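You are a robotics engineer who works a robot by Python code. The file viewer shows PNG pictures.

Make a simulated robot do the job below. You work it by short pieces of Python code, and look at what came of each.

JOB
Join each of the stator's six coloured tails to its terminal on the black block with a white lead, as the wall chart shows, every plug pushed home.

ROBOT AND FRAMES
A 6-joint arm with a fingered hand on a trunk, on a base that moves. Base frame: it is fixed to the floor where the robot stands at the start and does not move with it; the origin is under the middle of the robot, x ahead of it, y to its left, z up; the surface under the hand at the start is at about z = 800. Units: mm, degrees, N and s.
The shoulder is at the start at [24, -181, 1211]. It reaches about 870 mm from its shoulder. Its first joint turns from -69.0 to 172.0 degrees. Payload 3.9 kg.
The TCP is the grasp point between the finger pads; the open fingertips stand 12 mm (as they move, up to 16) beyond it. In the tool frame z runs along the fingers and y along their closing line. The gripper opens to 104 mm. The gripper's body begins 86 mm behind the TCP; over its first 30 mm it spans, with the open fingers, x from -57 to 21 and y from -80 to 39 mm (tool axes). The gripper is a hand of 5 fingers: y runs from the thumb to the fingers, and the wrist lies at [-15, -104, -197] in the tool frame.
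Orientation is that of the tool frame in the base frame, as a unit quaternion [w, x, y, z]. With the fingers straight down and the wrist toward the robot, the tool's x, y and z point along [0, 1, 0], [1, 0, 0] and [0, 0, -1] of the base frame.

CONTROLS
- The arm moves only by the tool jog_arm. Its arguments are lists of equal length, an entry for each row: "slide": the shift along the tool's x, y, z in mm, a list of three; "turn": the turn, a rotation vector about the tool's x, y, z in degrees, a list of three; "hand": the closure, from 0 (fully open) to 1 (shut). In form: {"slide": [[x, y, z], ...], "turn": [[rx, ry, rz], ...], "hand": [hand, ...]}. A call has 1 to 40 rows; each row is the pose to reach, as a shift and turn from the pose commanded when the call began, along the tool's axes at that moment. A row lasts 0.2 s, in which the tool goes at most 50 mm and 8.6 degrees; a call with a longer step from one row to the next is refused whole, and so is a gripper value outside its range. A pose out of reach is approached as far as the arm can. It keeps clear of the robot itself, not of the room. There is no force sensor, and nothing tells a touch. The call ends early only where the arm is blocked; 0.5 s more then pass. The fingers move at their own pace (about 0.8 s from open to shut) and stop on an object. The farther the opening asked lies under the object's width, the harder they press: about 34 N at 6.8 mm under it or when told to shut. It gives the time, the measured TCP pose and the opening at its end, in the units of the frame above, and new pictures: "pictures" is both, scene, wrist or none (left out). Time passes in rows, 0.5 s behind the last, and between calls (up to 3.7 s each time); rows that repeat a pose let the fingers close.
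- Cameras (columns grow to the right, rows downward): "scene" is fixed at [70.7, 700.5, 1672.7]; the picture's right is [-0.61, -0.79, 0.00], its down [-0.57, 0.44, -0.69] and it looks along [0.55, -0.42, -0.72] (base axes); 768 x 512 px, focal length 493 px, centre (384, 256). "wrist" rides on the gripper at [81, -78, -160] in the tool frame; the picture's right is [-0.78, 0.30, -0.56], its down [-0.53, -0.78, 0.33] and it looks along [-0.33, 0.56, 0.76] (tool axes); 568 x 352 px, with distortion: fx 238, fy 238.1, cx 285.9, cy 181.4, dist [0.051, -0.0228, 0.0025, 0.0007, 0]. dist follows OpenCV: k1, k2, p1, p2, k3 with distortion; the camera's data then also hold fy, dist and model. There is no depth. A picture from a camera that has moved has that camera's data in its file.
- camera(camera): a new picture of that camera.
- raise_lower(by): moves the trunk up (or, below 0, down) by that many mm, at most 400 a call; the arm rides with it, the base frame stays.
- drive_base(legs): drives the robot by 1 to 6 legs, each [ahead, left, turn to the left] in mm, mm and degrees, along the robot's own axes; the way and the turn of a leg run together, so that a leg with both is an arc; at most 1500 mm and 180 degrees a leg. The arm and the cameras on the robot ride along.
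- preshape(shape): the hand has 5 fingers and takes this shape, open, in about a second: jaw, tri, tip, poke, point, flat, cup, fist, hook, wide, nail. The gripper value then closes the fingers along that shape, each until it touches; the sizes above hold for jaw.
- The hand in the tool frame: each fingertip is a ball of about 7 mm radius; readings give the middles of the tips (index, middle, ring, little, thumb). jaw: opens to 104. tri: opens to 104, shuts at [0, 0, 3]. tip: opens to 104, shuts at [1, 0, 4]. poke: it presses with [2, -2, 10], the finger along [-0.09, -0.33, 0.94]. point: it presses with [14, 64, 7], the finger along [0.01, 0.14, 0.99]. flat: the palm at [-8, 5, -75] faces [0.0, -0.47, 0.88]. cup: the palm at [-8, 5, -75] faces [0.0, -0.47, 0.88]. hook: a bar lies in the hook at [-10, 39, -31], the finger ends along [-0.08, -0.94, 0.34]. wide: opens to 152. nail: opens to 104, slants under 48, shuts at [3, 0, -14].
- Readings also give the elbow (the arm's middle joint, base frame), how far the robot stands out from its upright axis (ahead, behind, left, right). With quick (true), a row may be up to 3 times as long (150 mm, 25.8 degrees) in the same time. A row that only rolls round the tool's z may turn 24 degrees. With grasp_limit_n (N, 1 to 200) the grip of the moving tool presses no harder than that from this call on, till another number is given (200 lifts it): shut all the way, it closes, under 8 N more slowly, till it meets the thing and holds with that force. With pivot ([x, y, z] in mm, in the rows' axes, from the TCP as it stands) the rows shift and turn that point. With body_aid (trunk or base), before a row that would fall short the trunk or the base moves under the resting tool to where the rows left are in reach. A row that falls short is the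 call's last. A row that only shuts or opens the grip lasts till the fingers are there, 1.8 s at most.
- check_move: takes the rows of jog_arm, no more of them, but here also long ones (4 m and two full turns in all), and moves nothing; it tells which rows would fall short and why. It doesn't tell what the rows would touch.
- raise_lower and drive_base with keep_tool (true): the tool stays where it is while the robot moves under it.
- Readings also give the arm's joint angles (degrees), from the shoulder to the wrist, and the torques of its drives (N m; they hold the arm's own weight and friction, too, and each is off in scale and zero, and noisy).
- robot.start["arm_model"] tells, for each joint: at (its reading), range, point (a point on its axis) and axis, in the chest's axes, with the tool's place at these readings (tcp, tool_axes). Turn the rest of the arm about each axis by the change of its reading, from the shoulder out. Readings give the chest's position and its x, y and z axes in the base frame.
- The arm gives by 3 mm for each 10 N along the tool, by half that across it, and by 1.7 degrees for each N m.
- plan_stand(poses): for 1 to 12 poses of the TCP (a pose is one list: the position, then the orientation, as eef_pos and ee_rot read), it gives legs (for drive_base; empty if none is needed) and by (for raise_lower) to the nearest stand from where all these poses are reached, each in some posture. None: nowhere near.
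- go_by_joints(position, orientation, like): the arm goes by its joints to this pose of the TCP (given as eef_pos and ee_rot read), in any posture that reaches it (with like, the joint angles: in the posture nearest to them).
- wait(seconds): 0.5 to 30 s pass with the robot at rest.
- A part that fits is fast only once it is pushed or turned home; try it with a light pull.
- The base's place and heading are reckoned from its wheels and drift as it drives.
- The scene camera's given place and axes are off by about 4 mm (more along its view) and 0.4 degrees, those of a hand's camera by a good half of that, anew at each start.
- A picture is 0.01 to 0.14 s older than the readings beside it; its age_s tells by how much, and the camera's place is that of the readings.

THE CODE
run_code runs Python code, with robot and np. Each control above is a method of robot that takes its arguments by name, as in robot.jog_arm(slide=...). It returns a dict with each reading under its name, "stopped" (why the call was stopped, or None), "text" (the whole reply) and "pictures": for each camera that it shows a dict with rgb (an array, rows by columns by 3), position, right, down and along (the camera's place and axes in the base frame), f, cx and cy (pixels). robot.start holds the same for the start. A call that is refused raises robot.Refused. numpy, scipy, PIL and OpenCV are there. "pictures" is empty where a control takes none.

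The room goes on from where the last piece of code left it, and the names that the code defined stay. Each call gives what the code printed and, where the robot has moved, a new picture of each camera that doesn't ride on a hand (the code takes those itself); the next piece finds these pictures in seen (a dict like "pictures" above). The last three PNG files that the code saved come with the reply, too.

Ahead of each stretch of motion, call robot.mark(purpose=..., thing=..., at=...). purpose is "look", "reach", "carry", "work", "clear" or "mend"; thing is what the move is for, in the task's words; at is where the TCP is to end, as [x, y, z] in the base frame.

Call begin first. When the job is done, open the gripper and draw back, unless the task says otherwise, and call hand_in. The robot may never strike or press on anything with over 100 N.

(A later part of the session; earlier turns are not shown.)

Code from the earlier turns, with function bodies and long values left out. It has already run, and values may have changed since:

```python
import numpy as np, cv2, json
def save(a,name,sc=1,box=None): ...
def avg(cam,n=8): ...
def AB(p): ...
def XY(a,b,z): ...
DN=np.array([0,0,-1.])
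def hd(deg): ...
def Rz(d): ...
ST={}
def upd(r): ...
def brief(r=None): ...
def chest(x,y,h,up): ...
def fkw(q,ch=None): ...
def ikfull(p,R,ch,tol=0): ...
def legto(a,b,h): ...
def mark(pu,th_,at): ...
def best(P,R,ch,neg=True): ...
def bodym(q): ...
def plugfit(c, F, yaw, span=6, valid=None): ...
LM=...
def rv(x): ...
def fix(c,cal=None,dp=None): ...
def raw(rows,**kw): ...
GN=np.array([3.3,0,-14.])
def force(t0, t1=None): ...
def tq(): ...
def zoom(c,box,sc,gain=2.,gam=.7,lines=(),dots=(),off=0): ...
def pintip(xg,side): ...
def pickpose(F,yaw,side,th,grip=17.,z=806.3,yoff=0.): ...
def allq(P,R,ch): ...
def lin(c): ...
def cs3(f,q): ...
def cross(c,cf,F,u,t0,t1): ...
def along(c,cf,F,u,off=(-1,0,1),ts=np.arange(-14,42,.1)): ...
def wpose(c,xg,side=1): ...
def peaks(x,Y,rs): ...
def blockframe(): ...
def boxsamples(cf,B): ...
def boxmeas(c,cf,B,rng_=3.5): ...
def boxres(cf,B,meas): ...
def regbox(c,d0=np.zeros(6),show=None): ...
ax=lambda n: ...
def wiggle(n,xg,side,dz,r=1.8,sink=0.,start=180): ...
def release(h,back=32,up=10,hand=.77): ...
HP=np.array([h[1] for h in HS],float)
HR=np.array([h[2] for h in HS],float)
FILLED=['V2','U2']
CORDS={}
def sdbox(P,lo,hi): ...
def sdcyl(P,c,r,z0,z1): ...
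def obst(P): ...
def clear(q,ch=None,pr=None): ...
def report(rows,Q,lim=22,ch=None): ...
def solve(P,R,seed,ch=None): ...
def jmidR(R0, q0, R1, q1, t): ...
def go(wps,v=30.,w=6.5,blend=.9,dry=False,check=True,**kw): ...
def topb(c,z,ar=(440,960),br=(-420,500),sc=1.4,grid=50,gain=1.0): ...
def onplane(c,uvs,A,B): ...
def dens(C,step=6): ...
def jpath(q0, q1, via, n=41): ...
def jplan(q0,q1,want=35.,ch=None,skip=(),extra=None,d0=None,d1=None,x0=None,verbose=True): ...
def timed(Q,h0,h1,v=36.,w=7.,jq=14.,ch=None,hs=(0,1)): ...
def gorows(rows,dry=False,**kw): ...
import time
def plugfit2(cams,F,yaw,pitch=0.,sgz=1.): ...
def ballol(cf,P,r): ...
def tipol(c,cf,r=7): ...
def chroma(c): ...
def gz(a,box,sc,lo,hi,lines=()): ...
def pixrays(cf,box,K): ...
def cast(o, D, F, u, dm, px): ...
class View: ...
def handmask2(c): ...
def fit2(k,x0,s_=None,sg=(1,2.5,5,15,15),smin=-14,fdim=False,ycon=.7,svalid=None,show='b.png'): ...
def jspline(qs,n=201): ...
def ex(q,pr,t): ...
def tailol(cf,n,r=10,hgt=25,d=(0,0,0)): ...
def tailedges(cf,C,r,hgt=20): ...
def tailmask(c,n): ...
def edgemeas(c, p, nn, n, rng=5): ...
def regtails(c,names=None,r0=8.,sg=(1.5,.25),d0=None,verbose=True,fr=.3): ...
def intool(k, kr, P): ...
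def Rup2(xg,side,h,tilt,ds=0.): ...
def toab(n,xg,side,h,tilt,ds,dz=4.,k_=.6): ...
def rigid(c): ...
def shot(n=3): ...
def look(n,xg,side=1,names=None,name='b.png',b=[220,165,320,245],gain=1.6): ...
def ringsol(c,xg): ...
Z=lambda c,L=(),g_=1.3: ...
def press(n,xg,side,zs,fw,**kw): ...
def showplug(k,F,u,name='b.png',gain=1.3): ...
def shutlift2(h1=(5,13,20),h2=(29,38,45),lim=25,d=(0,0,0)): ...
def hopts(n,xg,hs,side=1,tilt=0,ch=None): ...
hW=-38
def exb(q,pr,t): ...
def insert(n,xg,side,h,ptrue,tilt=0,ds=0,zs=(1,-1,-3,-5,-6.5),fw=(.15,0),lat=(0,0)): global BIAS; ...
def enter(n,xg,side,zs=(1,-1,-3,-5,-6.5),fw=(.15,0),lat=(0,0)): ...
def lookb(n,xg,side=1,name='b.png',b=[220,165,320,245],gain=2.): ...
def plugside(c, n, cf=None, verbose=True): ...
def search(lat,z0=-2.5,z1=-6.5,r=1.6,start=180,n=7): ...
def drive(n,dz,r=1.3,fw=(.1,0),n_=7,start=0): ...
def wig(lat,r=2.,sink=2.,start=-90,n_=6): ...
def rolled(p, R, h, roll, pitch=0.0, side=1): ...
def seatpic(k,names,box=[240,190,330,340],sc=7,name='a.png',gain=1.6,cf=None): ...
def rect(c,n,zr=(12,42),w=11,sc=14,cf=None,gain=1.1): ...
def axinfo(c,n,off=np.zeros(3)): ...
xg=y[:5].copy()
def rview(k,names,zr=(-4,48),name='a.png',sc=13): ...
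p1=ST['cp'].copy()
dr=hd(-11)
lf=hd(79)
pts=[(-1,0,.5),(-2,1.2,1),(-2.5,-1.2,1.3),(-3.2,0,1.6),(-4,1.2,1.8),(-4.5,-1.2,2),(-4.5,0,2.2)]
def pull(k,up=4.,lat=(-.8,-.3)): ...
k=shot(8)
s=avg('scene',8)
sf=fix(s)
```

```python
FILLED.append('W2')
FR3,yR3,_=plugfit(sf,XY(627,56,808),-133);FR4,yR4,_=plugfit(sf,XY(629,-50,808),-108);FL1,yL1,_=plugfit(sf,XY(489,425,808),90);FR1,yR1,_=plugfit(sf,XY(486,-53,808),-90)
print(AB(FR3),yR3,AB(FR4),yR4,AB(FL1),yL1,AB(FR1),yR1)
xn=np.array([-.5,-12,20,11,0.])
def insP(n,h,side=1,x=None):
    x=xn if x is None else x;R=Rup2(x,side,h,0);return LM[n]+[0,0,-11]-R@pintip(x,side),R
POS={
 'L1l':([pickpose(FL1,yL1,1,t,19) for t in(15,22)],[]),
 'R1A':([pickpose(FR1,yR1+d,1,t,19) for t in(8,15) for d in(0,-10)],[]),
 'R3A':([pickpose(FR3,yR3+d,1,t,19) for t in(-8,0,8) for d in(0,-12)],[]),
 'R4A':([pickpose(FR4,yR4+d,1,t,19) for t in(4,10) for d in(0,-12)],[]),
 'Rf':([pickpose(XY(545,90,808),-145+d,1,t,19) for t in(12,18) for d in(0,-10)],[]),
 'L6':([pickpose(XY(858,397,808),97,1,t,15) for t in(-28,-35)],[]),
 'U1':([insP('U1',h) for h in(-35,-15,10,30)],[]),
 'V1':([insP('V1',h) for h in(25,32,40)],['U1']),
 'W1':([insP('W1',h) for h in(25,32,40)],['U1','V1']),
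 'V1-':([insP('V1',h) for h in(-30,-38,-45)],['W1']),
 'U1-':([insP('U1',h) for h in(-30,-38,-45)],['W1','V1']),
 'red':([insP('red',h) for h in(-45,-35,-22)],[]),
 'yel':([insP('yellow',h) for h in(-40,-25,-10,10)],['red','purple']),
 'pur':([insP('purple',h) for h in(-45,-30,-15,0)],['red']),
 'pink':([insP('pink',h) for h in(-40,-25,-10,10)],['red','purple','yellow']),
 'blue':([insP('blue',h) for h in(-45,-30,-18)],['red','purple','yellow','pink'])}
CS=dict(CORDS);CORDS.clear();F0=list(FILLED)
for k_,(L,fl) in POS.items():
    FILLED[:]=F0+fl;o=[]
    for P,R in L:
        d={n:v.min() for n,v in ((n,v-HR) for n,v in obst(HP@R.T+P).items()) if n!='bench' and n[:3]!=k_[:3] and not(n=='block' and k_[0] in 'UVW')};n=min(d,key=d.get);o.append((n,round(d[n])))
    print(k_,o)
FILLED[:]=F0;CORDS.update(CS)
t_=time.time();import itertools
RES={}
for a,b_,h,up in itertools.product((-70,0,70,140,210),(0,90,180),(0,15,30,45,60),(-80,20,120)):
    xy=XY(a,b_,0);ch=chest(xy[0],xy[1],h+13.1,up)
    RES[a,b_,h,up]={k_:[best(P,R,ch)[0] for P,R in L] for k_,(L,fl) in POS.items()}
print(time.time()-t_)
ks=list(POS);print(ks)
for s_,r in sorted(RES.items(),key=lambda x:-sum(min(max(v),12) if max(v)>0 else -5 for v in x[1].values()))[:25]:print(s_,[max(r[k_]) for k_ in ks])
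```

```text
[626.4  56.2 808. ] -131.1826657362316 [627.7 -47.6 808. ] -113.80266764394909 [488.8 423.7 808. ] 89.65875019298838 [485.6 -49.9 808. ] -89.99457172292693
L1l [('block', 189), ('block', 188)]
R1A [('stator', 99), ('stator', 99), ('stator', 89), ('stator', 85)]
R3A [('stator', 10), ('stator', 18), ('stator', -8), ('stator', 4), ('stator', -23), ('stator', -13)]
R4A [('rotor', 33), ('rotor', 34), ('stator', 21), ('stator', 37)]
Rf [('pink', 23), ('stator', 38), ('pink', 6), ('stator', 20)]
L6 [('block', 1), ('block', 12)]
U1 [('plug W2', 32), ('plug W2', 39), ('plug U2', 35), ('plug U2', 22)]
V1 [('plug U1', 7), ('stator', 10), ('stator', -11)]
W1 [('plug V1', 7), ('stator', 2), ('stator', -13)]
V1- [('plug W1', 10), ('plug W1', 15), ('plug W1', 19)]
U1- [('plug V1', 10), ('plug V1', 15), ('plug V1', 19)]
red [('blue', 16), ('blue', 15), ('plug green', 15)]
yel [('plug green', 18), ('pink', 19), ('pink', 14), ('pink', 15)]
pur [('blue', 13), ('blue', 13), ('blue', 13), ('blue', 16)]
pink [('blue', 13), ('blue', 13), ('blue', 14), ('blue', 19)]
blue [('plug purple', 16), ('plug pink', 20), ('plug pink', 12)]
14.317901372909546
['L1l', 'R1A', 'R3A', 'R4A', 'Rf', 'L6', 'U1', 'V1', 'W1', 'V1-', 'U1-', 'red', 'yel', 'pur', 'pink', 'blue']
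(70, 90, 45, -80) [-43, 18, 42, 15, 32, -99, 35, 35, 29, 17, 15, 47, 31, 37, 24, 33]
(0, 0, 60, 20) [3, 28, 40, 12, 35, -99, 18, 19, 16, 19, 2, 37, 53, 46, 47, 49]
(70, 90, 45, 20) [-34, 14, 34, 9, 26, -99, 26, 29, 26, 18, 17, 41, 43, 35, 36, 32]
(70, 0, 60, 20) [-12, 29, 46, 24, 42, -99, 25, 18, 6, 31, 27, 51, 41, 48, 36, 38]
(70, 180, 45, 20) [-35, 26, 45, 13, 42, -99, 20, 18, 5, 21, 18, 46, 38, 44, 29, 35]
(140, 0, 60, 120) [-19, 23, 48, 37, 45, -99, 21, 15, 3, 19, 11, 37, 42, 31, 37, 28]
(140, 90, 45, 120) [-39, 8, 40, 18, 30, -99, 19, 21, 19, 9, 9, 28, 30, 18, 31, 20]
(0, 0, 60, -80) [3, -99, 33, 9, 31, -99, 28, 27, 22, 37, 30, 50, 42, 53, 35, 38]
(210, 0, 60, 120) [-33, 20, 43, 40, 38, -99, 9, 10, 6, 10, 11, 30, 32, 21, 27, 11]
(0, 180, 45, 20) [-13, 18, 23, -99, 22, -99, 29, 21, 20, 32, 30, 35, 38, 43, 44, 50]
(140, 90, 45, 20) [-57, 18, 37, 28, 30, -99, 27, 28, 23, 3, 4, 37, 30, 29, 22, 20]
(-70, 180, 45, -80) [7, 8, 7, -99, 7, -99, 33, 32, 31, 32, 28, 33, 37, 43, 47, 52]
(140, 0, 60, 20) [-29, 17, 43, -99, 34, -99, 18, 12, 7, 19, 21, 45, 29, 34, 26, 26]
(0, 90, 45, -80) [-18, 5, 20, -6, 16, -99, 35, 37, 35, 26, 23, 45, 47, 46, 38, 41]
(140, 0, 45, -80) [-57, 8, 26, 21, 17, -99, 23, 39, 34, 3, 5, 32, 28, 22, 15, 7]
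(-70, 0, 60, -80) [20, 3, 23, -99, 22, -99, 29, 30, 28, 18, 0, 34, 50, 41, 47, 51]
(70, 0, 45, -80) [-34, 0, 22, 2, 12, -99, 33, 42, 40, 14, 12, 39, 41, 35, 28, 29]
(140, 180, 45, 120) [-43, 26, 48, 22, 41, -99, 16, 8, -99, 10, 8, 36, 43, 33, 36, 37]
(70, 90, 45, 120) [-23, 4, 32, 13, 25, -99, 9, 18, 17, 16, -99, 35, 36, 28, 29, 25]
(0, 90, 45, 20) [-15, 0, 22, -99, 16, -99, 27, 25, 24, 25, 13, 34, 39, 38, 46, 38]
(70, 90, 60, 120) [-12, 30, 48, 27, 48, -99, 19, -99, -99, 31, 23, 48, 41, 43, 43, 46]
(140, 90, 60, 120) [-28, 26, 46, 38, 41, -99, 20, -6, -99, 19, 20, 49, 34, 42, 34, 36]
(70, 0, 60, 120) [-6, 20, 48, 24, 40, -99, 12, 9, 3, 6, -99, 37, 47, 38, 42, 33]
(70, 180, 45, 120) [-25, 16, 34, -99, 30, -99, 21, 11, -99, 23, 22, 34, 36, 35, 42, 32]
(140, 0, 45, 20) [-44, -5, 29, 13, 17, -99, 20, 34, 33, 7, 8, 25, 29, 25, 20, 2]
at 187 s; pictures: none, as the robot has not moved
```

```python
print({k_:[best(P,R,ST['ch'])[0] for P,R in L] for k_,(L,fl) in POS.items()})
out=[]
for a,b_,h,up in itertools.product((100,140,180,220,260),(90,135,180),(35,45,55,65,75),(-160,-80,0,80)):
    xy=XY(a,b_,0);ch=chest(xy[0],xy[1],h+13.1,up);s6=[best(P,R,ch)[0] for P,R in POS['L6'][0]]
    if max(s6)>3:
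        r={k_:max(best(P,R,ch)[0] for P,R in L) for k_,(L,fl) in POS.items()};out.append(((a,b_,h,up),s6,[r[k_] for k_ in ks]))
print(ks)
for o in sorted(out,key=lambda o:-sum(min(v,12) if v>0 else -5 for v in o[2]))[:25]:print(o)
print(len(out))
```

```text
{'L1l': [-15, -14], 'R1A': [-99, -99, 5, 10], 'R3A': [11, 22, 2, 11, -2, 2], 'R4A': [-3, -99, -99, -99], 'Rf': [12, 22, 3, 12], 'L6': [-99, -99], 'U1': [29, 17, 18, 30], 'V1': [22, 30, 19], 'W1': [19, -99, -99], 'V1-': [28, 32, 31], 'U1-': [27, 29, 27], 'red': [39, 32, 22], 'yel': [42, -99, -99, -99], 'pur': [46, 37, 23, 4], 'pink': [39, -99, -99, -99], 'blue': [45, 39, 29]}
['L1l', 'R1A', 'R3A', 'R4A', 'Rf', 'L6', 'U1', 'V1', 'W1', 'V1-', 'U1-', 'red', 'yel', 'pur', 'pink', 'blue']
((260, 180, 45, 80), [13, 8], [-85, 13, 33, 24, 23, 13, 15, 8, 0, -19, -20, 27, 19, 20, 15, 14])
((220, 180, 35, 0), [10, 2], [-99, 4, 29, 32, 20, 10, 17, 24, 20, -27, -27, 19, 13, 13, 8, 3])
((260, 90, 65, 80), [18, 4], [-60, 9, -99, -99, 15, 18, 11, 7, 16, -1, 0, 29, 15, 21, 14, 15])
((220, 135, 45, 0), [15, 1], [-99, -99, 28, -99, 16, 15, 22, 19, 13, -16, -16, 23, 11, 11, 7, 3])
((180, 180, 35, -80), [11, 9], [-99, -99, 13, -99, 18, 11, 20, 22, 17, -21, -22, 29, 9, 14, 3, 3])
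((260, 135, 55, 80), [19, 7], [-73, 10, 23, -99, 21, 19, 6, 0, -99, -11, -10, 29, 16, 20, 14, 13])
((220, 135, 65, 80), [22, 11], [-54, -8, -99, -99, -99, 22, 14, 18, 18, 7, 7, 25, -99, 26, 10, 19])
((260, 90, 75, 80), [32, 23], [-51, -3, -99, -99, -99, 32, 26, 21, 11, 7, 8, 11, -99, 17, 11, 16])
((180, 135, 65, 80), [5, -99], [-43, -99, -99, -99, -99, 5, 19, 17, 20, 16, 15, 28, -99, 28, -99, 22])
((220, 90, 75, 80), [21, 9], [-40, -12, -99, -99, -99, 21, 26, 21, 9, 16, 16, -99, -99, 16, 5, 15])
((180, 90, 65, 0), [18, 5], [-50, -99, -99, -99, -99, 18, 21, 25, -99, 17, 16, 16, -99, 21, -99, 14])
((260, 135, 65, 80), [29, 24], [-64, -1, -99, -99, -99, 29, 14, 17, 17, -2, -1, 24, -99, 22, 11, 16])
((180, 90, 45, -160), [15, 3], [-99, -99, -99, -99, -99, 15, 17, 15, 11, -8, -8, 29, 5, 19, 2, 7])
((140, 180, 35, -160), [14, 6], [-99, -99, -99, -99, -99, 14, 21, 23, 21, -9, -11, 33, -99, 24, 5, 15])
((180, 180, 65, 80), [24, 14], [-41, -99, -99, -99, -99, 24, 28, 19, 5, 23, 16, -99, -99, 21, -99, 16])
((220, 135, 35, -80), [6, 5], [-99, -99, 21, -99, 10, 6, 8, 17, 14, -35, -34, 13, 6, 4, -6, -9])
((100, 180, 45, -160), [17, 7], [-68, -99, -99, -99, -99, 17, 23, 1, -99, 21, 15, 33, -99, 26, -99, 13])
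((180, 135, 35, -160), [8, 4], [-99, -99, -99, -99, -99, 8, 18, 17, 15, -24, -24, 23, 8, 11, 3, 2])
((180, 135, 45, -80), [19, 10], [-99, -99, -99, -99, -99, 19, 19, 17, 12, -8, -8, 27, -99, 21, 1, 11])
((220, 90, 65, 0), [31, 21], [-66, -99, -99, -99, -99, 31, 23, 23, -99, 7, 7, 15, -99, 19, -99, 10])
((220, 180, 65, 80), [36, 28], [-54, -99, -99, -99, -99, 36, 20, 16, 4, 14, 7, -99, -99, 22, -99, 15])
((260, 135, 35, 0), [4, -99], [-99, 0, 22, 26, 12, 4, -5, 20, 17, -39, -43, 4, 6, 3, -16, -38])
((180, 90, 55, -80), [20, 9], [-81, -99, -99, -99, -99, 20, 22, 18, -99, 5, 5, 25, -99, 22, -99, 11])
((260, 180, 65, 80), [29, 29], [-66, -13, -99, -99, -99, 29, 20, 16, 5, 4, -1, 14, -99, 18, -2, 13])
((260, 90, 45, 0), [8, -99], [-99, -1, 20, -99, 11, 8, 0, 19, 16, -26, -24, 14, 9, 4, -10, -35])
167
at 187 s; pictures: none, as the robot has not moved
```

```python
save(s['rgb'],'a.png',sc=5,box=[220,200,460,320])
def cordpts(c,pts,step=3.):
    return np.array(pts,float)
cW=onplane(sf,[(253,270),(258,261),(268,255),(283,252),(298,253),(313,259),(328,268),(343,277),(360,285),(380,290),(400,290)],(815,342),(650,83));print(cW.round())
CORDS['W2']=dens(np.vstack([[815,342,938],cW]))
for u in(-90,-96,-102):
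  for th in(12,16,20,24):
    Pg,Rg_=pickpose(FR1-19*hd(yR1)+19*hd(u),u,1,th,19);b_=best(Pg,Rg_,ST['ch']);print(u,th,b_[0],None if b_[1] is None else b_[1].round(),allq(Pg+[0,0,16],Rg_,ST['ch']))
```

```text
[[ 814.  341.  980.]
 [ 807.  330. 1000.]
 [ 796.  313. 1010.]
 [ 781.  289. 1009.]
 [ 767.  266.  998.]
 [ 753.  244.  973.]
 [ 738.  221.  937.]
 [ 722.  197.  900.]
 [ 703.  167.  861.]
 [ 679.  129.  828.]
 [ 654.   89.  810.]]
-90 12 12 [ -17.   76.  102.   97. -102. -120.] []
-90 16 3 [ -12.   70.  102.   90. -111. -117.] [[-14, 76, 104, 96, -107, -116]]
-90 20 -3 [  -8.   64.  102.   85. -119. -114.] []
-90 24 -10 [  -4.   59.  101.   79. -126. -112.] []
-96 12 16 [ -18.   79.  101.  101.  -98. -118.] []
-96 16 7 [ -13.   72.  100.   95. -108. -113.] [[-16, 78, 102, 100, -103, -113]]
-96 20 0 [  -8.   66.  100.   89. -116. -110.] [[-10, 71, 102, 94, -113, -109]]
-96 24 -7 [  -4.   61.   99.   83. -123. -108.] []
-102 12 21 [ -21.   82.   99.  106.  -93. -116.] []
-102 16 11 [ -14.   74.   99.   99. -104. -111.] [[-18, 81, 100, 105, -99, -111]]
-102 20 2 [  -9.   68.   98.   93. -112. -107.] [[-11, 73, 100, 98, -109, -106]]
-102 24 -4 [  -5.   63.   97.   88. -120. -104.] []
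at 187 s; pictures: a.png
```

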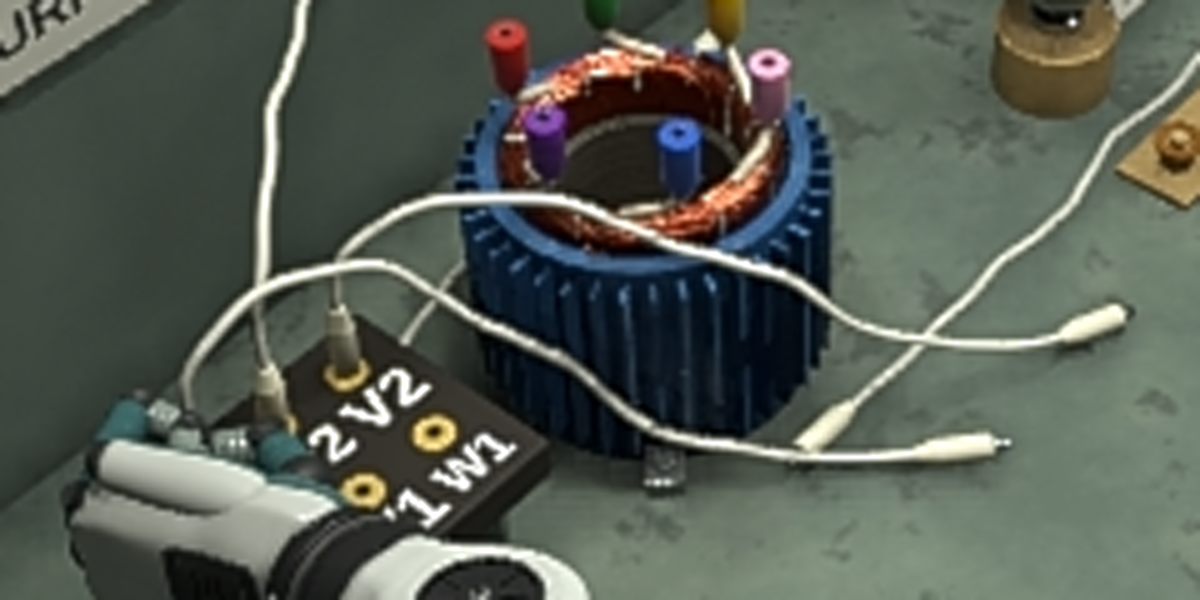

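```python
x_,y_,h_=ST['r']['robot x, y, heading'];print(x_,y_,h_,ST['ch'][0],chest(x_,y_,h_,-17)[0])
POS['R1A']=([pickpose(FR1-19*hd(yR1)+19*hd(u),u,1,t,19) for t in(14,18) for u in(-90,-97)],[])
POS['R3A']=([pickpose(FR3-19*hd(yR3)+19*hd(yR3+d),yR3+d,1,t,19) for t in(-6,2) for d in(0,-10)],[])
POS['R4A']=([pickpose(FR4-19*hd(yR4)+19*hd(yR4+d),yR4+d,1,t,19) for t in(-6,4) for d in(0,-10)],[])
xm=np.array([-.5,-12,20,-8,0.]);POS['pur-']=([insP('purple',h,1,xm) for h in(-55,-45,-30,-15)],['red']);POS['pink-']=([insP('pink',h,1,xm) for h in(-55,-45,-30,-15)],['red','purple','yellow'])
for up in(-17,10,35,60):
    ch=chest(x_,y_,h_,up);print(up,{k_:[best(P,R,ch)[0] for P,R in L] for k_,(L,fl) in POS.items() if k_ not in('L1l','L6')})
    print('    ',best(*POS['R1A'][0][0],ch)[1],best(*POS['R3A'][0][0],ch)[1])
```

```text
-49.4 173.7 56.9 [ -48.5  166.1 1192.9] [ -54.6  163.9 1194.7]
-17 {'R1A': [3, 7, -3, 0], 'R3A': [7, 16, 0, 6], 'R4A': [-2, 1, -99, -99], 'Rf': [10, 20, 2, 11], 'U1': [30, 16, 18, 31], 'V1': [24, 28, 18], 'W1': [21, -99, -99], 'V1-': [26, 32, 31], 'U1-': [26, 29, 27], 'red': [37, 31, 21], 'yel': [40, -99, -99, -99], 'pur': [45, 35, 22, 6], 'pink': [41, -99, -99, -99], 'blue': [47, 40, 27], 'pur-': [43, 35, 22, 7], 'pink-': [50, 44, 36, -99]}
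     [ -10.3   68.5  100.5   89.8 -111.7 -119.1] [  31.6   50.6   56.7   79.2 -107.3 -115. ]
10 {'R1A': [-1, 2, -7, -3], 'R3A': [9, 16, 5, 8], 'R4A': [-99, -99, -99, -99], 'Rf': [9, 19, 2, 10], 'U1': [28, 10, 14, 27], 'V1': [24, 21, 12], 'W1': [23, -99, -99], 'V1-': [23, 31, 30], 'U1-': [23, 28, 20], 'red': [34, 27, 17], 'yel': [37, 20, -99, -99], 'pur': [42, 31, 18, 5], 'pink': [45, -99, -99, -99], 'blue': [49, 37, 24], 'pur-': [39, 34, 20, 7], 'pink-': [49, 42, 32, 30]}
     [  -6.7   59.7   96.2   80.4 -116.6 -122.2] [  34.5   47.1   48.7   73.1 -106.  -120.8]
35 {'R1A': [-4, 0, -8, -5], 'R3A': [11, 17, -99, -99], 'R4A': [-99, -99, -99, -99], 'Rf': [10, 18, 3, 11], 'U1': [25, 6, 12, 20], 'V1': [25, 15, -99], 'W1': [21, -99, -99], 'V1-': [21, 29, 24], 'U1-': [21, 22, 12], 'red': [31, 23, 12], 'yel': [33, 16, 9, -99], 'pur': [39, 27, 14, 3], 'pink': [42, 28, -99, -99], 'blue': [46, 34, 21], 'pur-': [34, 33, 19, 7], 'pink-': [47, 40, 29, 25]}
     [  -4.1   53.1   91.5   72.2 -119.1 -126.1] [  40.1   43.6   36.6   65.5 -103.6 -128.4]
60 {'R1A': [-4, -2, -8, -6], 'R3A': [-99, 14, -99, -99], 'R4A': [-99, -99, -99, -99], 'Rf': [11, 18, 5, 11], 'U1': [17, 3, 10, 11], 'V1': [17, 7, -99], 'W1': [-99, -99, -99], 'V1-': [19, 24, 16], 'U1-': [20, 14, 2], 'red': [27, 19, 7], 'yel': [30, 13, -99, -99], 'pur': [36, 23, 10, 2], 'pink': [39, 24, 16, -99], 'blue': [42, 30, 17], 'pur-': [28, 32, 18, -99], 'pink-': [46, 38, 27, 22]}
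     [  -1.6   47.5   86.1   64.2 -119.9 -130.8] None
at 187 s; pictures: none, as the robot has not moved
```

```python
POS['L1d']=([pickpose(XY(590,340,808),u,1,16,19) for u in(135,)],[])
POS['L5d']=([pickpose(XY(620,60,808),u,1,16,19) for u in(130,)],[])
POS['R5d']=([pickpose(XY(660,-70,808),u,1,12,19) for u in(-110,)],[])
POS['R4A']=([pickpose(FR4-19*hd(yR4)+19*hd(yR4+d),yR4+d,1,t,19) for t in(10,) for d in(0,-8)],[])
POS['R1A']=([pickpose(FR1-19*hd(yR1)+19*hd(u),u,1,t,19) for t in(16,) for u in(-93,)],[])
kk=['R1A','red','L1d','U1','R3A','pur-','L5d','V1','R5d','yel','R4A','pink','W1','blue'];out=[]
for a,b_,h,up in itertools.product((40,70,100,130),(90,120,150,180),(38,44,50,56),(-57,-17,23)):
    xy=XY(a,b_,0);ch=chest(xy[0],xy[1],h+13.1,up);r=[]
    for k_ in kk:
        bs_=[best(P,R,ch) for P,R in POS[k_][0]];r.append(max(min(b0,int(2*(80-q[1]))) if q is not None else -99 for b0,q in bs_))
    out.append(((a,b_,h,up),r))
print(kk)
for o in sorted(out,key=lambda o:-sum(min(v,18) if v>0 else -10 for v in o[1]))[:16]:print(o)
```

```text
['R1A', 'red', 'L1d', 'U1', 'R3A', 'pur-', 'L5d', 'V1', 'R5d', 'yel', 'R4A', 'pink', 'W1', 'blue']
((130, 90, 50, 23), [19, 43, 12, 20, 30, 32, -99, 19, 6, 29, 21, 23, 12, 25])
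((100, 90, 50, 23), [15, 46, 20, 20, 35, 35, -99, 22, 0, 34, 16, 28, 10, 29])
((100, 120, 44, -17), [14, 45, 17, 28, 29, 32, -99, 29, -8, 30, 7, 23, 24, 25])
((130, 150, 44, 23), [20, 42, 12, 22, 35, 32, -99, 23, 0, 29, 16, 22, 10, 22])
((100, 120, 50, 23), [2, 49, 24, 17, 28, 37, -99, 19, 2, 32, 20, 25, 4, 33])
((100, 150, 44, 23), [13, 44, 19, 23, 32, 31, -99, 28, -5, 34, 7, 27, 14, 28])
((100, 90, 44, -57), [12, 44, 15, 34, 27, 32, -99, 34, -11, 28, 6, 22, 27, 22])
((40, 90, 50, -17), [13, 49, 36, 26, 29, 45, -99, 30, -9, 41, 2, 33, 16, 43])
((130, 120, 44, -17), [4, 39, 9, 29, 29, 29, -99, 26, -1, 24, 18, 18, 19, 19])
((70, 90, 50, 23), [9, 48, 26, 21, 36, 37, -99, 27, -4, 40, 8, 33, 13, 34])
((70, 180, 44, 23), [17, 45, 31, 22, 33, 40, -99, 20, -5, 38, 2, 30, 8, 37])
((40, 90, 44, 23), [-13, 39, 24, 28, 22, 35, 24, 29, -99, 44, -3, 40, 28, 34])
((100, 90, 50, -17), [-99, 48, 23, 23, 28, 38, -99, 21, 1, 28, 15, 22, 10, 31])
((40, 120, 50, 23), [14, 45, 36, 27, 36, 44, -99, 19, -99, 44, 3, 36, 8, 44])
((40, 180, 38, 23), [-11, 35, 27, 32, 17, 35, 20, 28, -99, 38, -2, 40, 24, 37])
((70, 90, 44, 23), [-10, 39, 18, 27, 27, 30, 17, 28, -8, 44, -1, 35, 26, 33])
at 187 s; pictures: none, as the robot has not moved
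```

```python
def chat(a,b,h,dz=0):
    x,y,h0=ST['r']['robot x, y, heading'];M=Rz(h+13.1-h0);return M@(ST['ch'][0]-[x,y,0])+XY(a,b,dz),M@ST['ch'][1]
for st in((100,120,44),(110,120,46),(110,135,45),(115,110,47)):
    ch=chat(*st);r={}
    for k_ in kk:
        bs_=[best(P,R,ch) for P,R in POS[k_][0]];r[k_]=max(min(b0,int(2*(80-q[1]))) if q is not None else -99 for b0,q in bs_)
    print(st,r,[np.round(q).tolist() for q in ikfull(*POS['L5d'][0][0],ch)])
STN=(108,125,45);chN=chat(*STN)
PgR,RgR=pickpose(FR1-19*hd(yR1)+19*hd(-93),-93,1,17,19);qh=best(PgR+[0,0,16],RgR,chN)[1];print('hover',qh,best(PgR,RgR,chN))
p1=k['p']+XY(-.8,0,-1);Pb=p1-35*hd(hW)+[0,0,12];qb=solve(Pb,ST['cR'],ST['q'])
for qm in([25,15,105,0,-75,-30],[20,20,110,10,-80,-40],[25,10,110,-10,-70,-25]):
    qm=np.array(qm,float);print(qm,AB(fkw(qm)[0]),AB(fkw(qm,chN)[0]),bodym(qm),{k_:(round(v[0]),v[1]) for k_,v in clear(qm,chN).items() if v[0]<70})
```

```text
(100, 120, 44) {'R1A': 7, 'red': 43, 'L1d': 17, 'U1': 28, 'R3A': 30, 'pur-': 33, 'L5d': -99, 'V1': 28, 'R5d': -7, 'yel': 28, 'R4A': 10, 'pink': 22, 'W1': 22, 'blue': 24} []
(110, 120, 46) {'R1A': -99, 'red': 45, 'L1d': 18, 'U1': 25, 'R3A': 27, 'pur-': 36, 'L5d': -99, 'V1': 22, 'R5d': 0, 'yel': 25, 'R4A': 14, 'pink': 19, 'W1': 11, 'blue': 26} []
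(110, 135, 45) {'R1A': -99, 'red': 45, 'L1d': 19, 'U1': 25, 'R3A': 26, 'pur-': 36, 'L5d': -99, 'V1': 22, 'R5d': 0, 'yel': 24, 'R4A': 13, 'pink': 18, 'W1': 10, 'blue': 27} []
(115, 110, 47) {'R1A': -99, 'red': 45, 'L1d': 16, 'U1': 25, 'R3A': 28, 'pur-': 36, 'L5d': -99, 'V1': 21, 'R5d': 3, 'yel': 24, 'R4A': 14, 'pink': 18, 'W1': 13, 'blue': 25} []
hover None (-99, None)
[ 25.  15. 105.   0. -75. -30.] [666.9 309.8 909.5] [780.8 268.6 909.5] 24.23076923076923 {'bench': (40, 'elbow'), 'block': (10, 'tIP'), 'stator': (49, 'tIP'), 'plug V2': (22, 'cDIP'), 'plug U2': (12, 'cPIP'), 'plug W2': (31, 'iPIP'), 'cord V2': (15, 'cDIP'), 'cord G': (12, 'cPIP'), 'cord W2': (-8, 'cMCP')}
[ 20.  20. 110.  10. -80. -40.] [643.4 284.9 885.8] [757.8 243.2 885.8] 26.923076923076923 {'bench': (38, 'elbow'), 'block': (-14, 'iDIP'), 'stator': (28, 'tIP'), 'blue': (60, 'flange'), 'purple': (68, 'tIP'), 'plug V2': (30, 'cPIP'), 'plug U2': (34, 'cPIP'), 'plug W2': (63, 'cPIP'), 'cord V2': (33, 'cPIP'), 'cord G': (37, 'cPIP'), 'cord W2': (-8, 'tprox')}
[ 25.  10. 110. -10. -70. -25.] [660.  326.5 961.3] [773.5 285.1 961.3] 19.615384615384613 {'bench': (43, 'elbow'), 'block': (53, 'tIP'), 'plug V2': (53, 'itip'), 'plug U2': (40, 'iDIP'), 'plug W2': (46, 'iDIP'), 'cord V2': (49, 'cDIP'), 'cord G': (38, 'iDIP'), 'cord W2': (-3, 'cDIP')}
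at 187 s; pictures: none, as the robot has not moved
```

```python
POS['R1A']=([(lambda pr:(pr[0]+[0,0,20],pr[1]))(pickpose(FR1-19*hd(yR1)+19*hd(u),u,1,t,19)) for t in(14,18) for u in(-92,)],[])
POS['L5d']=([pickpose(XY(620,60,808),u,1,16,19) for u in(110,150,180)],[])
def sc_(k_,ch):
    bs_=[best(P,R,ch) for P,R in POS[k_][0]];return max(min(b0,int(2*(80-q[1]))) if q is not None else -99 for b0,q in bs_)
out=[]
for a,b_,h,dz in itertools.product((70,100,130,160),(90,120,150,180),(36,40,44,48),(0,30,60)):
    ch=chat(a,b_,h,dz);r0=min(sc_('R1A',ch),max(best(P-[0,0,20],R,ch)[0] for P,R in POS['R1A'][0]))
    if r0>9:out.append(((a,b_,h,dz),[r0]+[sc_(k_,ch) for k_ in kk[1:]]))
print(kk)
for o in sorted(out,key=lambda o:-sum(min(v,18) if v>0 else -10 for v in o[1]))[:16]:print(o)
```

```text
['R1A', 'red', 'L1d', 'U1', 'R3A', 'pur-', 'L5d', 'V1', 'R5d', 'yel', 'R4A', 'pink', 'W1', 'blue']
((130, 90, 48, 60), [12, 40, 8, 21, 39, 28, 19, 22, 4, 30, 21, 25, 16, 22])
((70, 90, 48, 30), [12, 46, 24, 23, 34, 35, 26, 28, -6, 37, 7, 30, 24, 31])
((100, 150, 44, 60), [13, 44, 18, 21, 33, 31, 27, 25, -3, 34, 10, 27, 13, 27])
((70, 120, 48, 60), [13, 47, 26, 19, 35, 37, 30, 22, -3, 39, 9, 32, 13, 34])
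((100, 120, 44, 30), [10, 44, 15, 26, 32, 31, 23, 28, -6, 32, 8, 25, 24, 26])
((70, 150, 44, 60), [10, 44, 25, 23, 35, 36, 39, 21, -4, 40, 3, 32, 18, 33])
((100, 180, 40, 60), [11, 42, 17, 25, 36, 30, 37, 23, -6, 36, 3, 28, 18, 28])
((130, 180, 40, 60), [14, 40, 10, 24, 33, 28, 25, 27, -3, 30, 11, 23, 13, 23])
((160, 120, 44, 60), [11, 34, -1, 24, 38, 21, 16, 23, 5, 26, 23, 20, 17, 17])
((100, 120, 48, 60), [19, 46, 20, 18, 36, 35, -99, 22, 1, 33, 17, 27, 7, 28])
((130, 90, 48, 30), [13, 41, 9, 23, 29, 30, -99, 21, 6, 26, 18, 21, 14, 22])
((70, 180, 44, 60), [11, 44, 30, 20, 33, 40, 31, 19, -3, 38, 4, 31, 6, 36])
((130, 150, 44, 60), [18, 41, 11, 21, 37, 32, -99, 22, 1, 29, 18, 22, 8, 23])
((100, 90, 48, 30), [14, 47, 17, 23, 34, 34, -99, 24, -1, 31, 16, 26, 19, 26])
((130, 120, 48, 60), [14, 41, 12, 18, 32, 33, -99, 17, 8, 28, 22, 22, 4, 23])
((160, 120, 48, 60), [12, 36, 4, 18, 30, 29, -99, 14, 16, 23, 16, 18, 5, 19])
at 187 s; pictures: none, as the robot has not moved
```

```python
STN=(105,115,46,45);chN=chat(*STN);print({k_:sc_(k_,chN) for k_ in kk})
PgR,RgR=pickpose(FR1-19*hd(yR1)+19*hd(-92),-92,1,16,19);qh=best(PgR+[0,0,16],RgR,chN)[1];print('hover',qh,best(PgR,RgR,chN))
for t in(.35,.45,.55):
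  for d4 in(15,25):
    qm=qb+(qh-qb)*t+[0,-8,d4+25,0,-10,0];print(t,qm.round(),AB(fkw(qm)[0]).round(),AB(fkw(qm,chN)[0]).round(),round(bodym(qm)),{k_:(round(v[0]),v[1]) for k_,v in clear(qm).items() if v[0]<70},{k_:(round(v[0]),v[1]) for k_,v in clear(qm,chN).items() if v[0]<70})
```

```text
{'R1A': 12, 'red': 44, 'L1d': 16, 'U1': 22, 'R3A': 35, 'pur-': 33, 'L5d': 20, 'V1': 25, 'R5d': -1, 'yel': 32, 'R4A': 14, 'pink': 26, 'W1': 12, 'blue': 26}
hover [-25.3  68.3 123.4  90.  -97.8 -96.4] (11, array([ -22.9,   61. ,  121.2,   84.8, -103.5,  -97.9]))
0.35 [ 20.  20. 115. -13. -71. -38.] [680. 246. 996.] [ 790.  207. 1041.] 27 {} {'blue': (64, 'tIP'), 'purple': (57, 'tIP'), 'cord V2': (54, 'itip'), 'cord W2': (44, 'iPIP')}
0.35 [ 20.  20. 125. -13. -71. -38.] [ 653.  253. 1062.] [ 763.  213. 1107.] 27 {} {}
0.45 [ 13.  26. 123.   3. -77. -47.] [644. 242. 958.] [ 755.  201. 1003.] 30 {} {'stator': (59, 'tIP'), 'blue': (33, 'tIP'), 'purple': (50, 'tIP'), 'cord V2': (37, 'itip'), 'cord W2': (20, 'iDIP')}
0.45 [ 13.  26. 133.   3. -77. -47.] [ 616.  258. 1021.] [ 726.  216. 1066.] 30 {} {}
0.55 [  6.  32. 130.  19. -83. -56.] [592. 241. 922.] [703. 198. 967.] 33 {} {'block': (68, 'iDIP'), 'stator': (53, 'tIP'), 'blue': (42, 'tIP'), 'cord V2': (62, 'tIP'), 'cord W2': (48, 'iDIP')}
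0.55 [  6.  32. 140.  19. -83. -56.] [562. 263. 981.] [ 672.  220. 1026.] 33 {} {}
at 187 s; pictures: none, as the robot has not moved
```

```python
qm=np.array([0,40,132,36,-88,-64.]);print(AB(fkw(qm)[0]).round(),AB(fkw(qm,chN)[0]).round(),{k_:(round(v[0]),v[1]) for k_,v in clear(qm).items() if v[0]<80},{k_:(round(v[0]),v[1]) for k_,v in clear(qm,chN).items() if v[0]<80})
Qp=jplan(qb,qm,d0=-hd(hW)+[0,0,.35],want=35)
q1=solve(p1,ST['cR'],ST['q']);Qp=np.vstack([np.linspace(q1,qb,15)[:-1],Qp])
rows=timed(Qp,.8,.8,v=40,w=7.5);Q=gorows(rows,dry=True)
for (p,R,h),q in list(zip(rows,Q))[::2]:print(AB(p).round(),q.round())
print(legto(105,115,46))
```

```text
[542. 219. 867.] [654. 175. 912.] {'bench': (52, 'iDIP')} {'stator': (50, 'tIP'), 'blue': (69, 'tIP'), 'cord V2': (73, 'tIP'), 'cord W2': (73, 'itip')}
via [  6. -23.  10.  -1.   6.  -5.  -0. -11.  16.   3.  -5.   2.] cost 6.6
rows 16 err 0 maxstep 13.5 margin 12.0 body 17.6 4 min|q6| 38.0 minq4 44.0 end [ -0.  40. 132.  36. -88. -64.]
  near: {'block': (16, 'tIP', 0), 'plug U2': (23, 'tIP', 0), 'plug W2': (2, 'itip', 0), 'cord G': (27, 'tIP', 0), 'cord W2': (12, 'itip', 0)}
every row is in reach
fingertips at the last pose, as now bent (base frame): [[463.0, 338.0, 871.0], [444.0, 337.0, 915.0], [449.0, 347.0, 930.0], [452.0, 355.0, 939.0], [472.0, 325.0, 882.0]]
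[817. 339. 923.] [ 47.   9.  44. -70. -38.  -2.]
[776. 367. 942.] [ 43.   4.  58. -61. -44. -12.]
[730. 347. 941.] [ 34.   4.  82. -37. -54. -26.]
[682. 300. 921.] [ 23.  12. 104. -12. -66. -38.]
[641. 273. 906.] [ 15.  20. 116.   5. -74. -47.]
[604. 253. 892.] [  9.  28. 123.  17. -80. -53.]
[570. 235. 879.] [  4.  34. 129.  28. -85. -59.]
[545. 221. 868.] [  0.  39. 132.  35. -88. -63.]
[34.42508567452208, -126.60576312842241, 2.200000000000003]
at 187 s; pictures: scene
```

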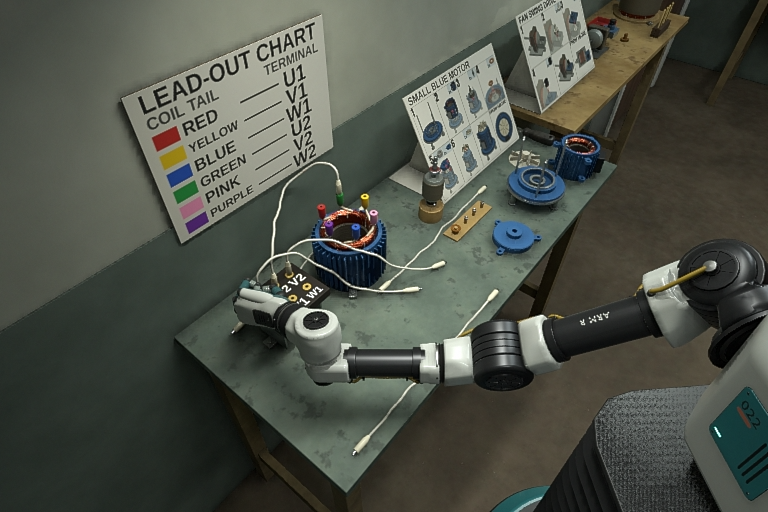

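```python
mark('clear','the plug seated in W2',fkw(qm)[0])
raw([(p1,None,1.),(p1,None,.8)])
gorows(rows)
mark('reach','right plug of the front white lead',PgR)
def synced(r):
    upd(r);ST['cp'],ST['cR']=ST['p'].copy(),ST['R'].copy();brief();print(r['robot x, y, heading'])
synced(robot.raise_lower(by=45))
synced(robot.drive_base(legs=[legto(105,115,46)]))
CURST=4
k=shot(4);save(zoom(k,[0,0,568,352],2,gain=1.3),'a.png')
```

```text
t 188.4 stopped None pos [727.2, 510.9, 921.5] AB [824.1 332.8 921.5] gap 22.2 tips [2.1, 17.6, -14.7] [2.1, -19.0, -15.6] 
  q [47.0, 9.7, 0.0, 42.9, -70.1, -37.7, -1.5] tq [16.83, 4.06, 0.63, 7.09, -0.64, 0.28, 0.06] chest [-49.2, 164.5, 1192.2]
  miss [ 1.1 -0.8  0.7] [ 0.1  0.  -0.2]
rows 16 err 0 maxstep 13.5 margin 12.0 body 17.6 4 min|q6| 38.0 minq4 43.0 end [  0.5  39.4 131.7  35.8 -88.5 -64.4]
  near: {'block': (16, 'tIP', 0), 'plug U2': (23, 'tIP', 0), 'plug W2': (2, 'itip', 0), 'cord G': (27, 'tIP', 0), 'cord W2': (12, 'itip', 0)}
t 192.6 stopped None pos [479.8, 335.5, 866.8] AB [543.4 218.  866.8] gap 21.1 tips [2.0, 18.5, -12.9] [2.1, -19.0, -15.6] 
  q [0.8, 39.3, 0.0, 131.7, 35.6, -88.9, -64.3] tq [5.97, 8.88, 0.52, 4.77, -0.82, 0.64, -0.03] chest [-50.6, 161.8, 1192.8]
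  miss [ 1.5 -0.8 -0. ] [-0.  -0.  -0.4]
t 193.8 stopped None pos [478.8, 336.8, 911.1] AB [542.7 219.5 911.1] gap 21.1 tips [2.0, 18.5, -12.9] [2.1, -19.0, -15.6] 
  q [1.3, 36.1, 0.0, 129.9, 34.2, -90.8, -66.8] tq [6.68, 9.18, 0.82, 5.4, -0.62, 0.65, 0.07] chest [-54.7, 155.5, 1237.4]
[-49.4, 173.8, 56.9]
t 195.6 stopped None pos [597.3, 320.5, 911.3] AB [654.4 176.8 911.3] gap 21.1 tips [2.0, 18.5, -12.9] [2.1, -19.0, -15.6] 
  q [1.3, 36.3, 0.0, 129.9, 34.3, -90.7, -66.7] tq [6.53, 8.6, 0.78, 5.61, -0.76, 0.67, -0.03] chest [70.2, 120.3, 1238.1]
[78.9, 139.8, 59.4]
at 196 s; pictures: scene, a.png
```

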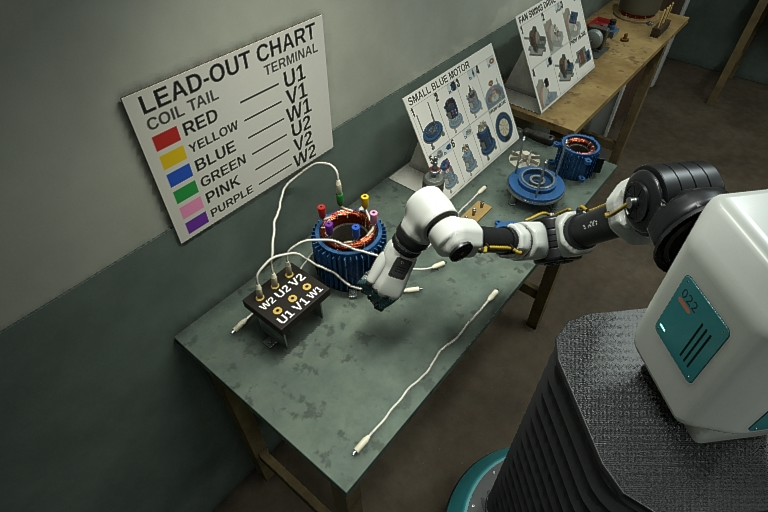

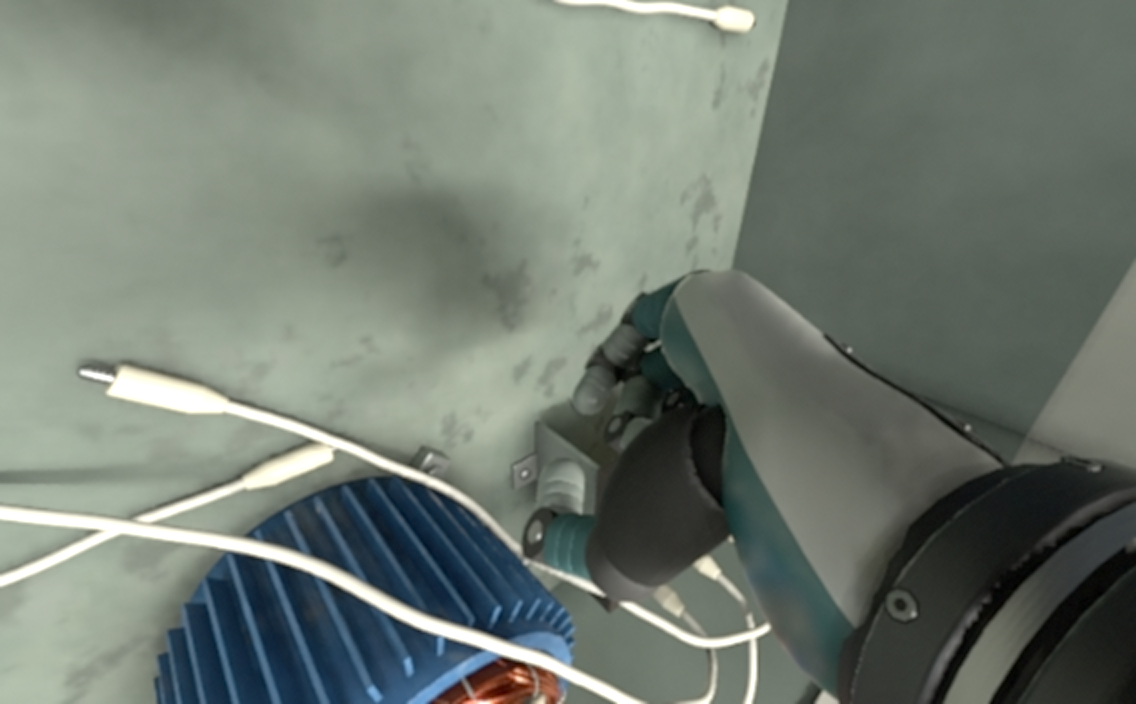

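```python
s=avg('scene',6);sf=fix(s);kf=fix(k)
FR3,yR3,_=plugfit(sf,FR3,yR3,span=4);F_,y_,_=plugfit(kf,FR3,yR3,span=6);print(AB(FR3),yR3,AB(F_),y_,'drift',AB(F_-FR3))
F_,y_,_=plugfit(kf,FL1,yL1,span=6);print('L1 drift',AB(F_-FL1))
save(s['rgb'],'a.png',sc=5,box=[220,180,460,340])
qh=best(PgR+[0,0,16],RgR,ST['ch'])[1];print(qh,best(PgR,RgR,ST['ch']))
q0=solve(ST['cp'],ST['cR'],ST['q']);Qp=jplan(q0,qh,d1=DN+.6*hd(180));rows=timed(Qp,.8,.8,v=38);Q=gorows(rows,dry=True)
for (p,R,h),q in list(zip(rows,Q))[::2]:print(AB(p).round(),q.round())
```

```text
[625.6  55.1 808. ] -129.90642500283067 [624.   57.2 808. ] -132.09820335089208 drift [-1.6  2.1  0. ]
L1 drift [-0.4 -4.4  0. ]
[ -23.5   64.1  121.6   88.3 -103.   -96.7] (7, array([ -21.6,   58. ,  119.3,   83.4, -107.4,  -98.5]))
via [  2.   4.   6.   0.  -5.   1.  -7.  12.  12.   5. -15.   2.] cost 5.2
rows 15 err 0 maxstep 4.9 margin 8.0 body 35.3 0 min|q6| 91.0 minq4 122.0 end [ -23.5   64.1  121.6   88.3 -103.   -96.7]
  near: {'bench': (13, 'itip', 14)}
every row is in reach
fingertips at the last pose, as now bent (base frame): [[462.0, 79.0, 822.0], [479.0, 103.0, 852.0], [479.0, 120.0, 855.0], [477.0, 133.0, 858.0], [498.0, 86.0, 824.0]]
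[652. 174. 910.] [  1.  37. 130.  35. -91. -67.]
[636. 150. 898.] [ -2.  42. 131.  42. -94. -71.]
[611. 115. 880.] [ -6.  48. 132.  50. -98. -75.]
[584.  77. 865.] [ -10.   53.  132.   58. -102.  -78.]
[555.  37. 852.] [ -14.   58.  132.   66. -105.  -82.]
[525.  -2. 839.] [ -19.   62.  130.   75. -107.  -87.]
[495. -30. 820.] [ -23.   64.  125.   85. -105.  -94.]
[486. -32. 808.] [ -23.   64.  122.   88. -103.  -97.]
at 196 s; pictures: scene, a.png
```

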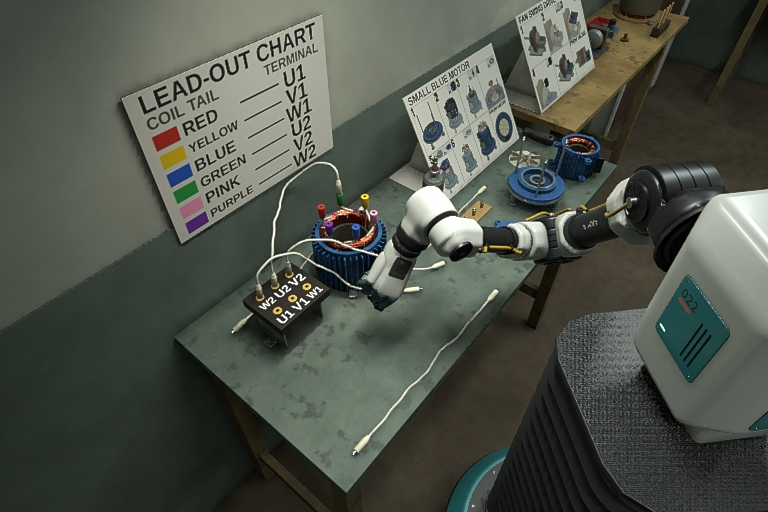

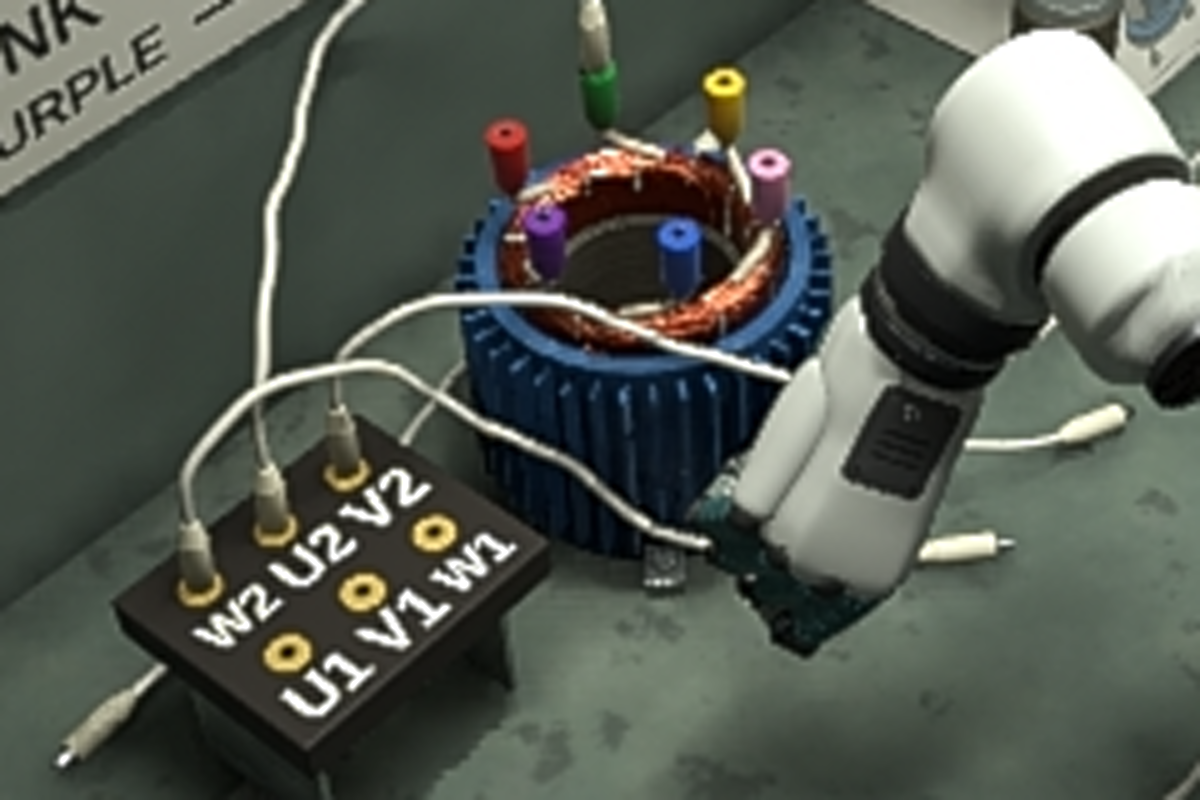

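```python
gorows(rows,grasp_limit_n=5)
k=shot(4);kf=fix(k);F2,y2,sc=plugfit(kf,FR1,yR1,span=6);print(AB(F2),y2,sc);showplug(k,F2,hd(y2))
```

```text
rows 15 err 0 maxstep 4.9 margin 8.0 body 35.3 0 min|q6| 91.0 minq4 122.0 end [ -23.5   64.1  121.6   88.3 -103.   -96.7]
  near: {'bench': (13, 'itip', 14)}
t 199.3 stopped None pos [478.5, 80.9, 808.0] AB [484.4 -29.7 808. ] gap 21.1 tips [2.0, 18.5, -12.9] [2.1, -19.0, -15.6] 
  q [-23.9, 64.9, 0.0, 122.2, 88.9, -102.1, -96.4] tq [2.34, 11.29, 0.34, 2.79, -0.01, -0.16, -0.11] chest [68.5, 118.6, 1236.4]
  miss [-2.4  1.7 -0.4] [0.2 0.1 0. ]
[483.5 -52.6 808. ] -90.01997783279396 30.939966
at 199 s; pictures: scene, b.png
```

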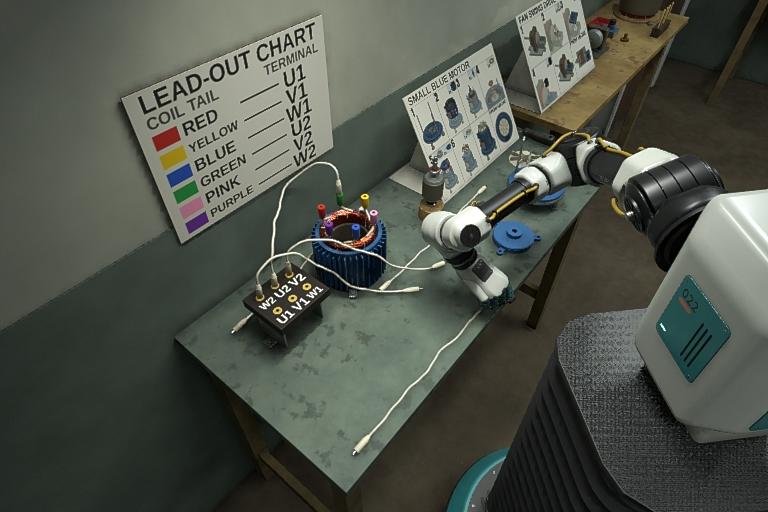

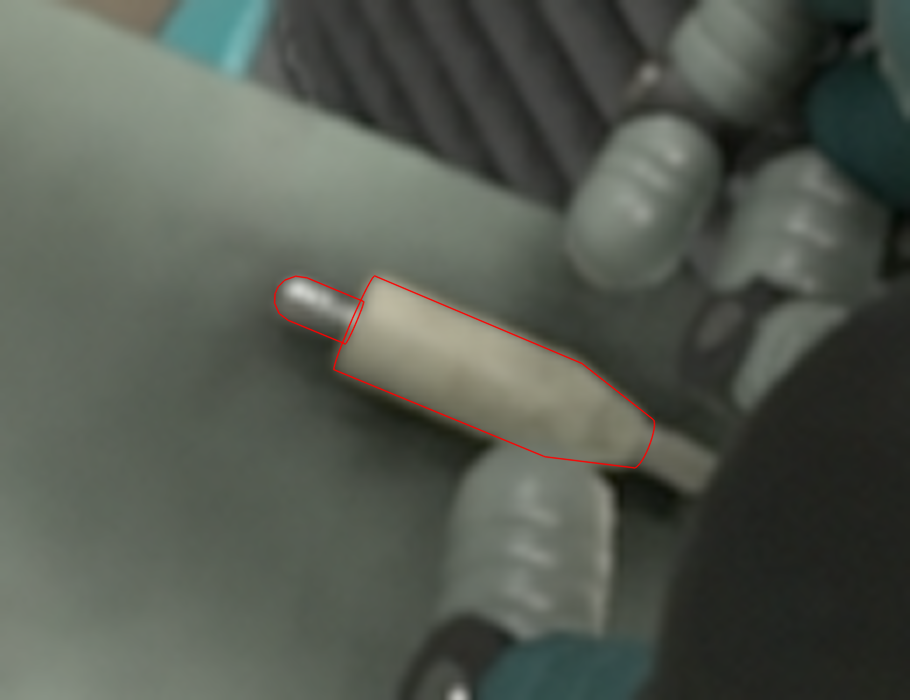

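```python
Pg,Rg_=pickpose(F2-19.5*hd(y2)+19*hd(-91),-91,1,15,grip=19,z=806.5);print(solve(Pg,Rg_,ST['q']))
def descend(Pg,Rg_,hand,k=None):
    t0=tq();pa=ST['p'] if k is None else k['p'];d=Pg-pa;p0=ST['cp'].copy();R1=Rg_@ST['R'].T@ST['cR']
    n=max(3,int(np.ceil(abs(d[2])/5)));lat=np.array([d[0],d[1],0])
    raw([(p0+lat*min(1,2*(i+1)/n)+[0,0,d[2]*(1-(1-(i+1)/n)**1.4)],R1,hand) for i in range(n)]);f=force(t0);print('F',f,'G',AB(ST['p']+ST['R']@GN),'want',AB(Pg+Rg_@GN));return f
f=descend(Pg,Rg_,.8,k)
k=shot(3);showplug(k,F2,hd(y2))
```

```text
[ -22.6   59.4  119.8   84.3 -105.8  -99.6]
t 200.3 stopped None pos [478.5, 76.2, 794.2] AB [483.3 -34.2 794.2] gap 21.1 tips [2.0, 18.5, -12.9] [2.8, -19.4, -15.3] 
  q [-24.1, 61.3, 0.0, 120.9, 85.0, -103.7, -99.2] tq [2.01, 10.43, 0.43, 3.71, 0.03, -0.09, -0.06] chest [68.3, 118.4, 1236.4]
  miss [-1.7  0.9  1.5] [ 0.2 -0.   0. ]
F [ 0.6 -0.6 -0. ] G [483.3 -33.8 808.6] want [483.5 -33.1 806.5]
at 200 s; pictures: scene, b.png
```

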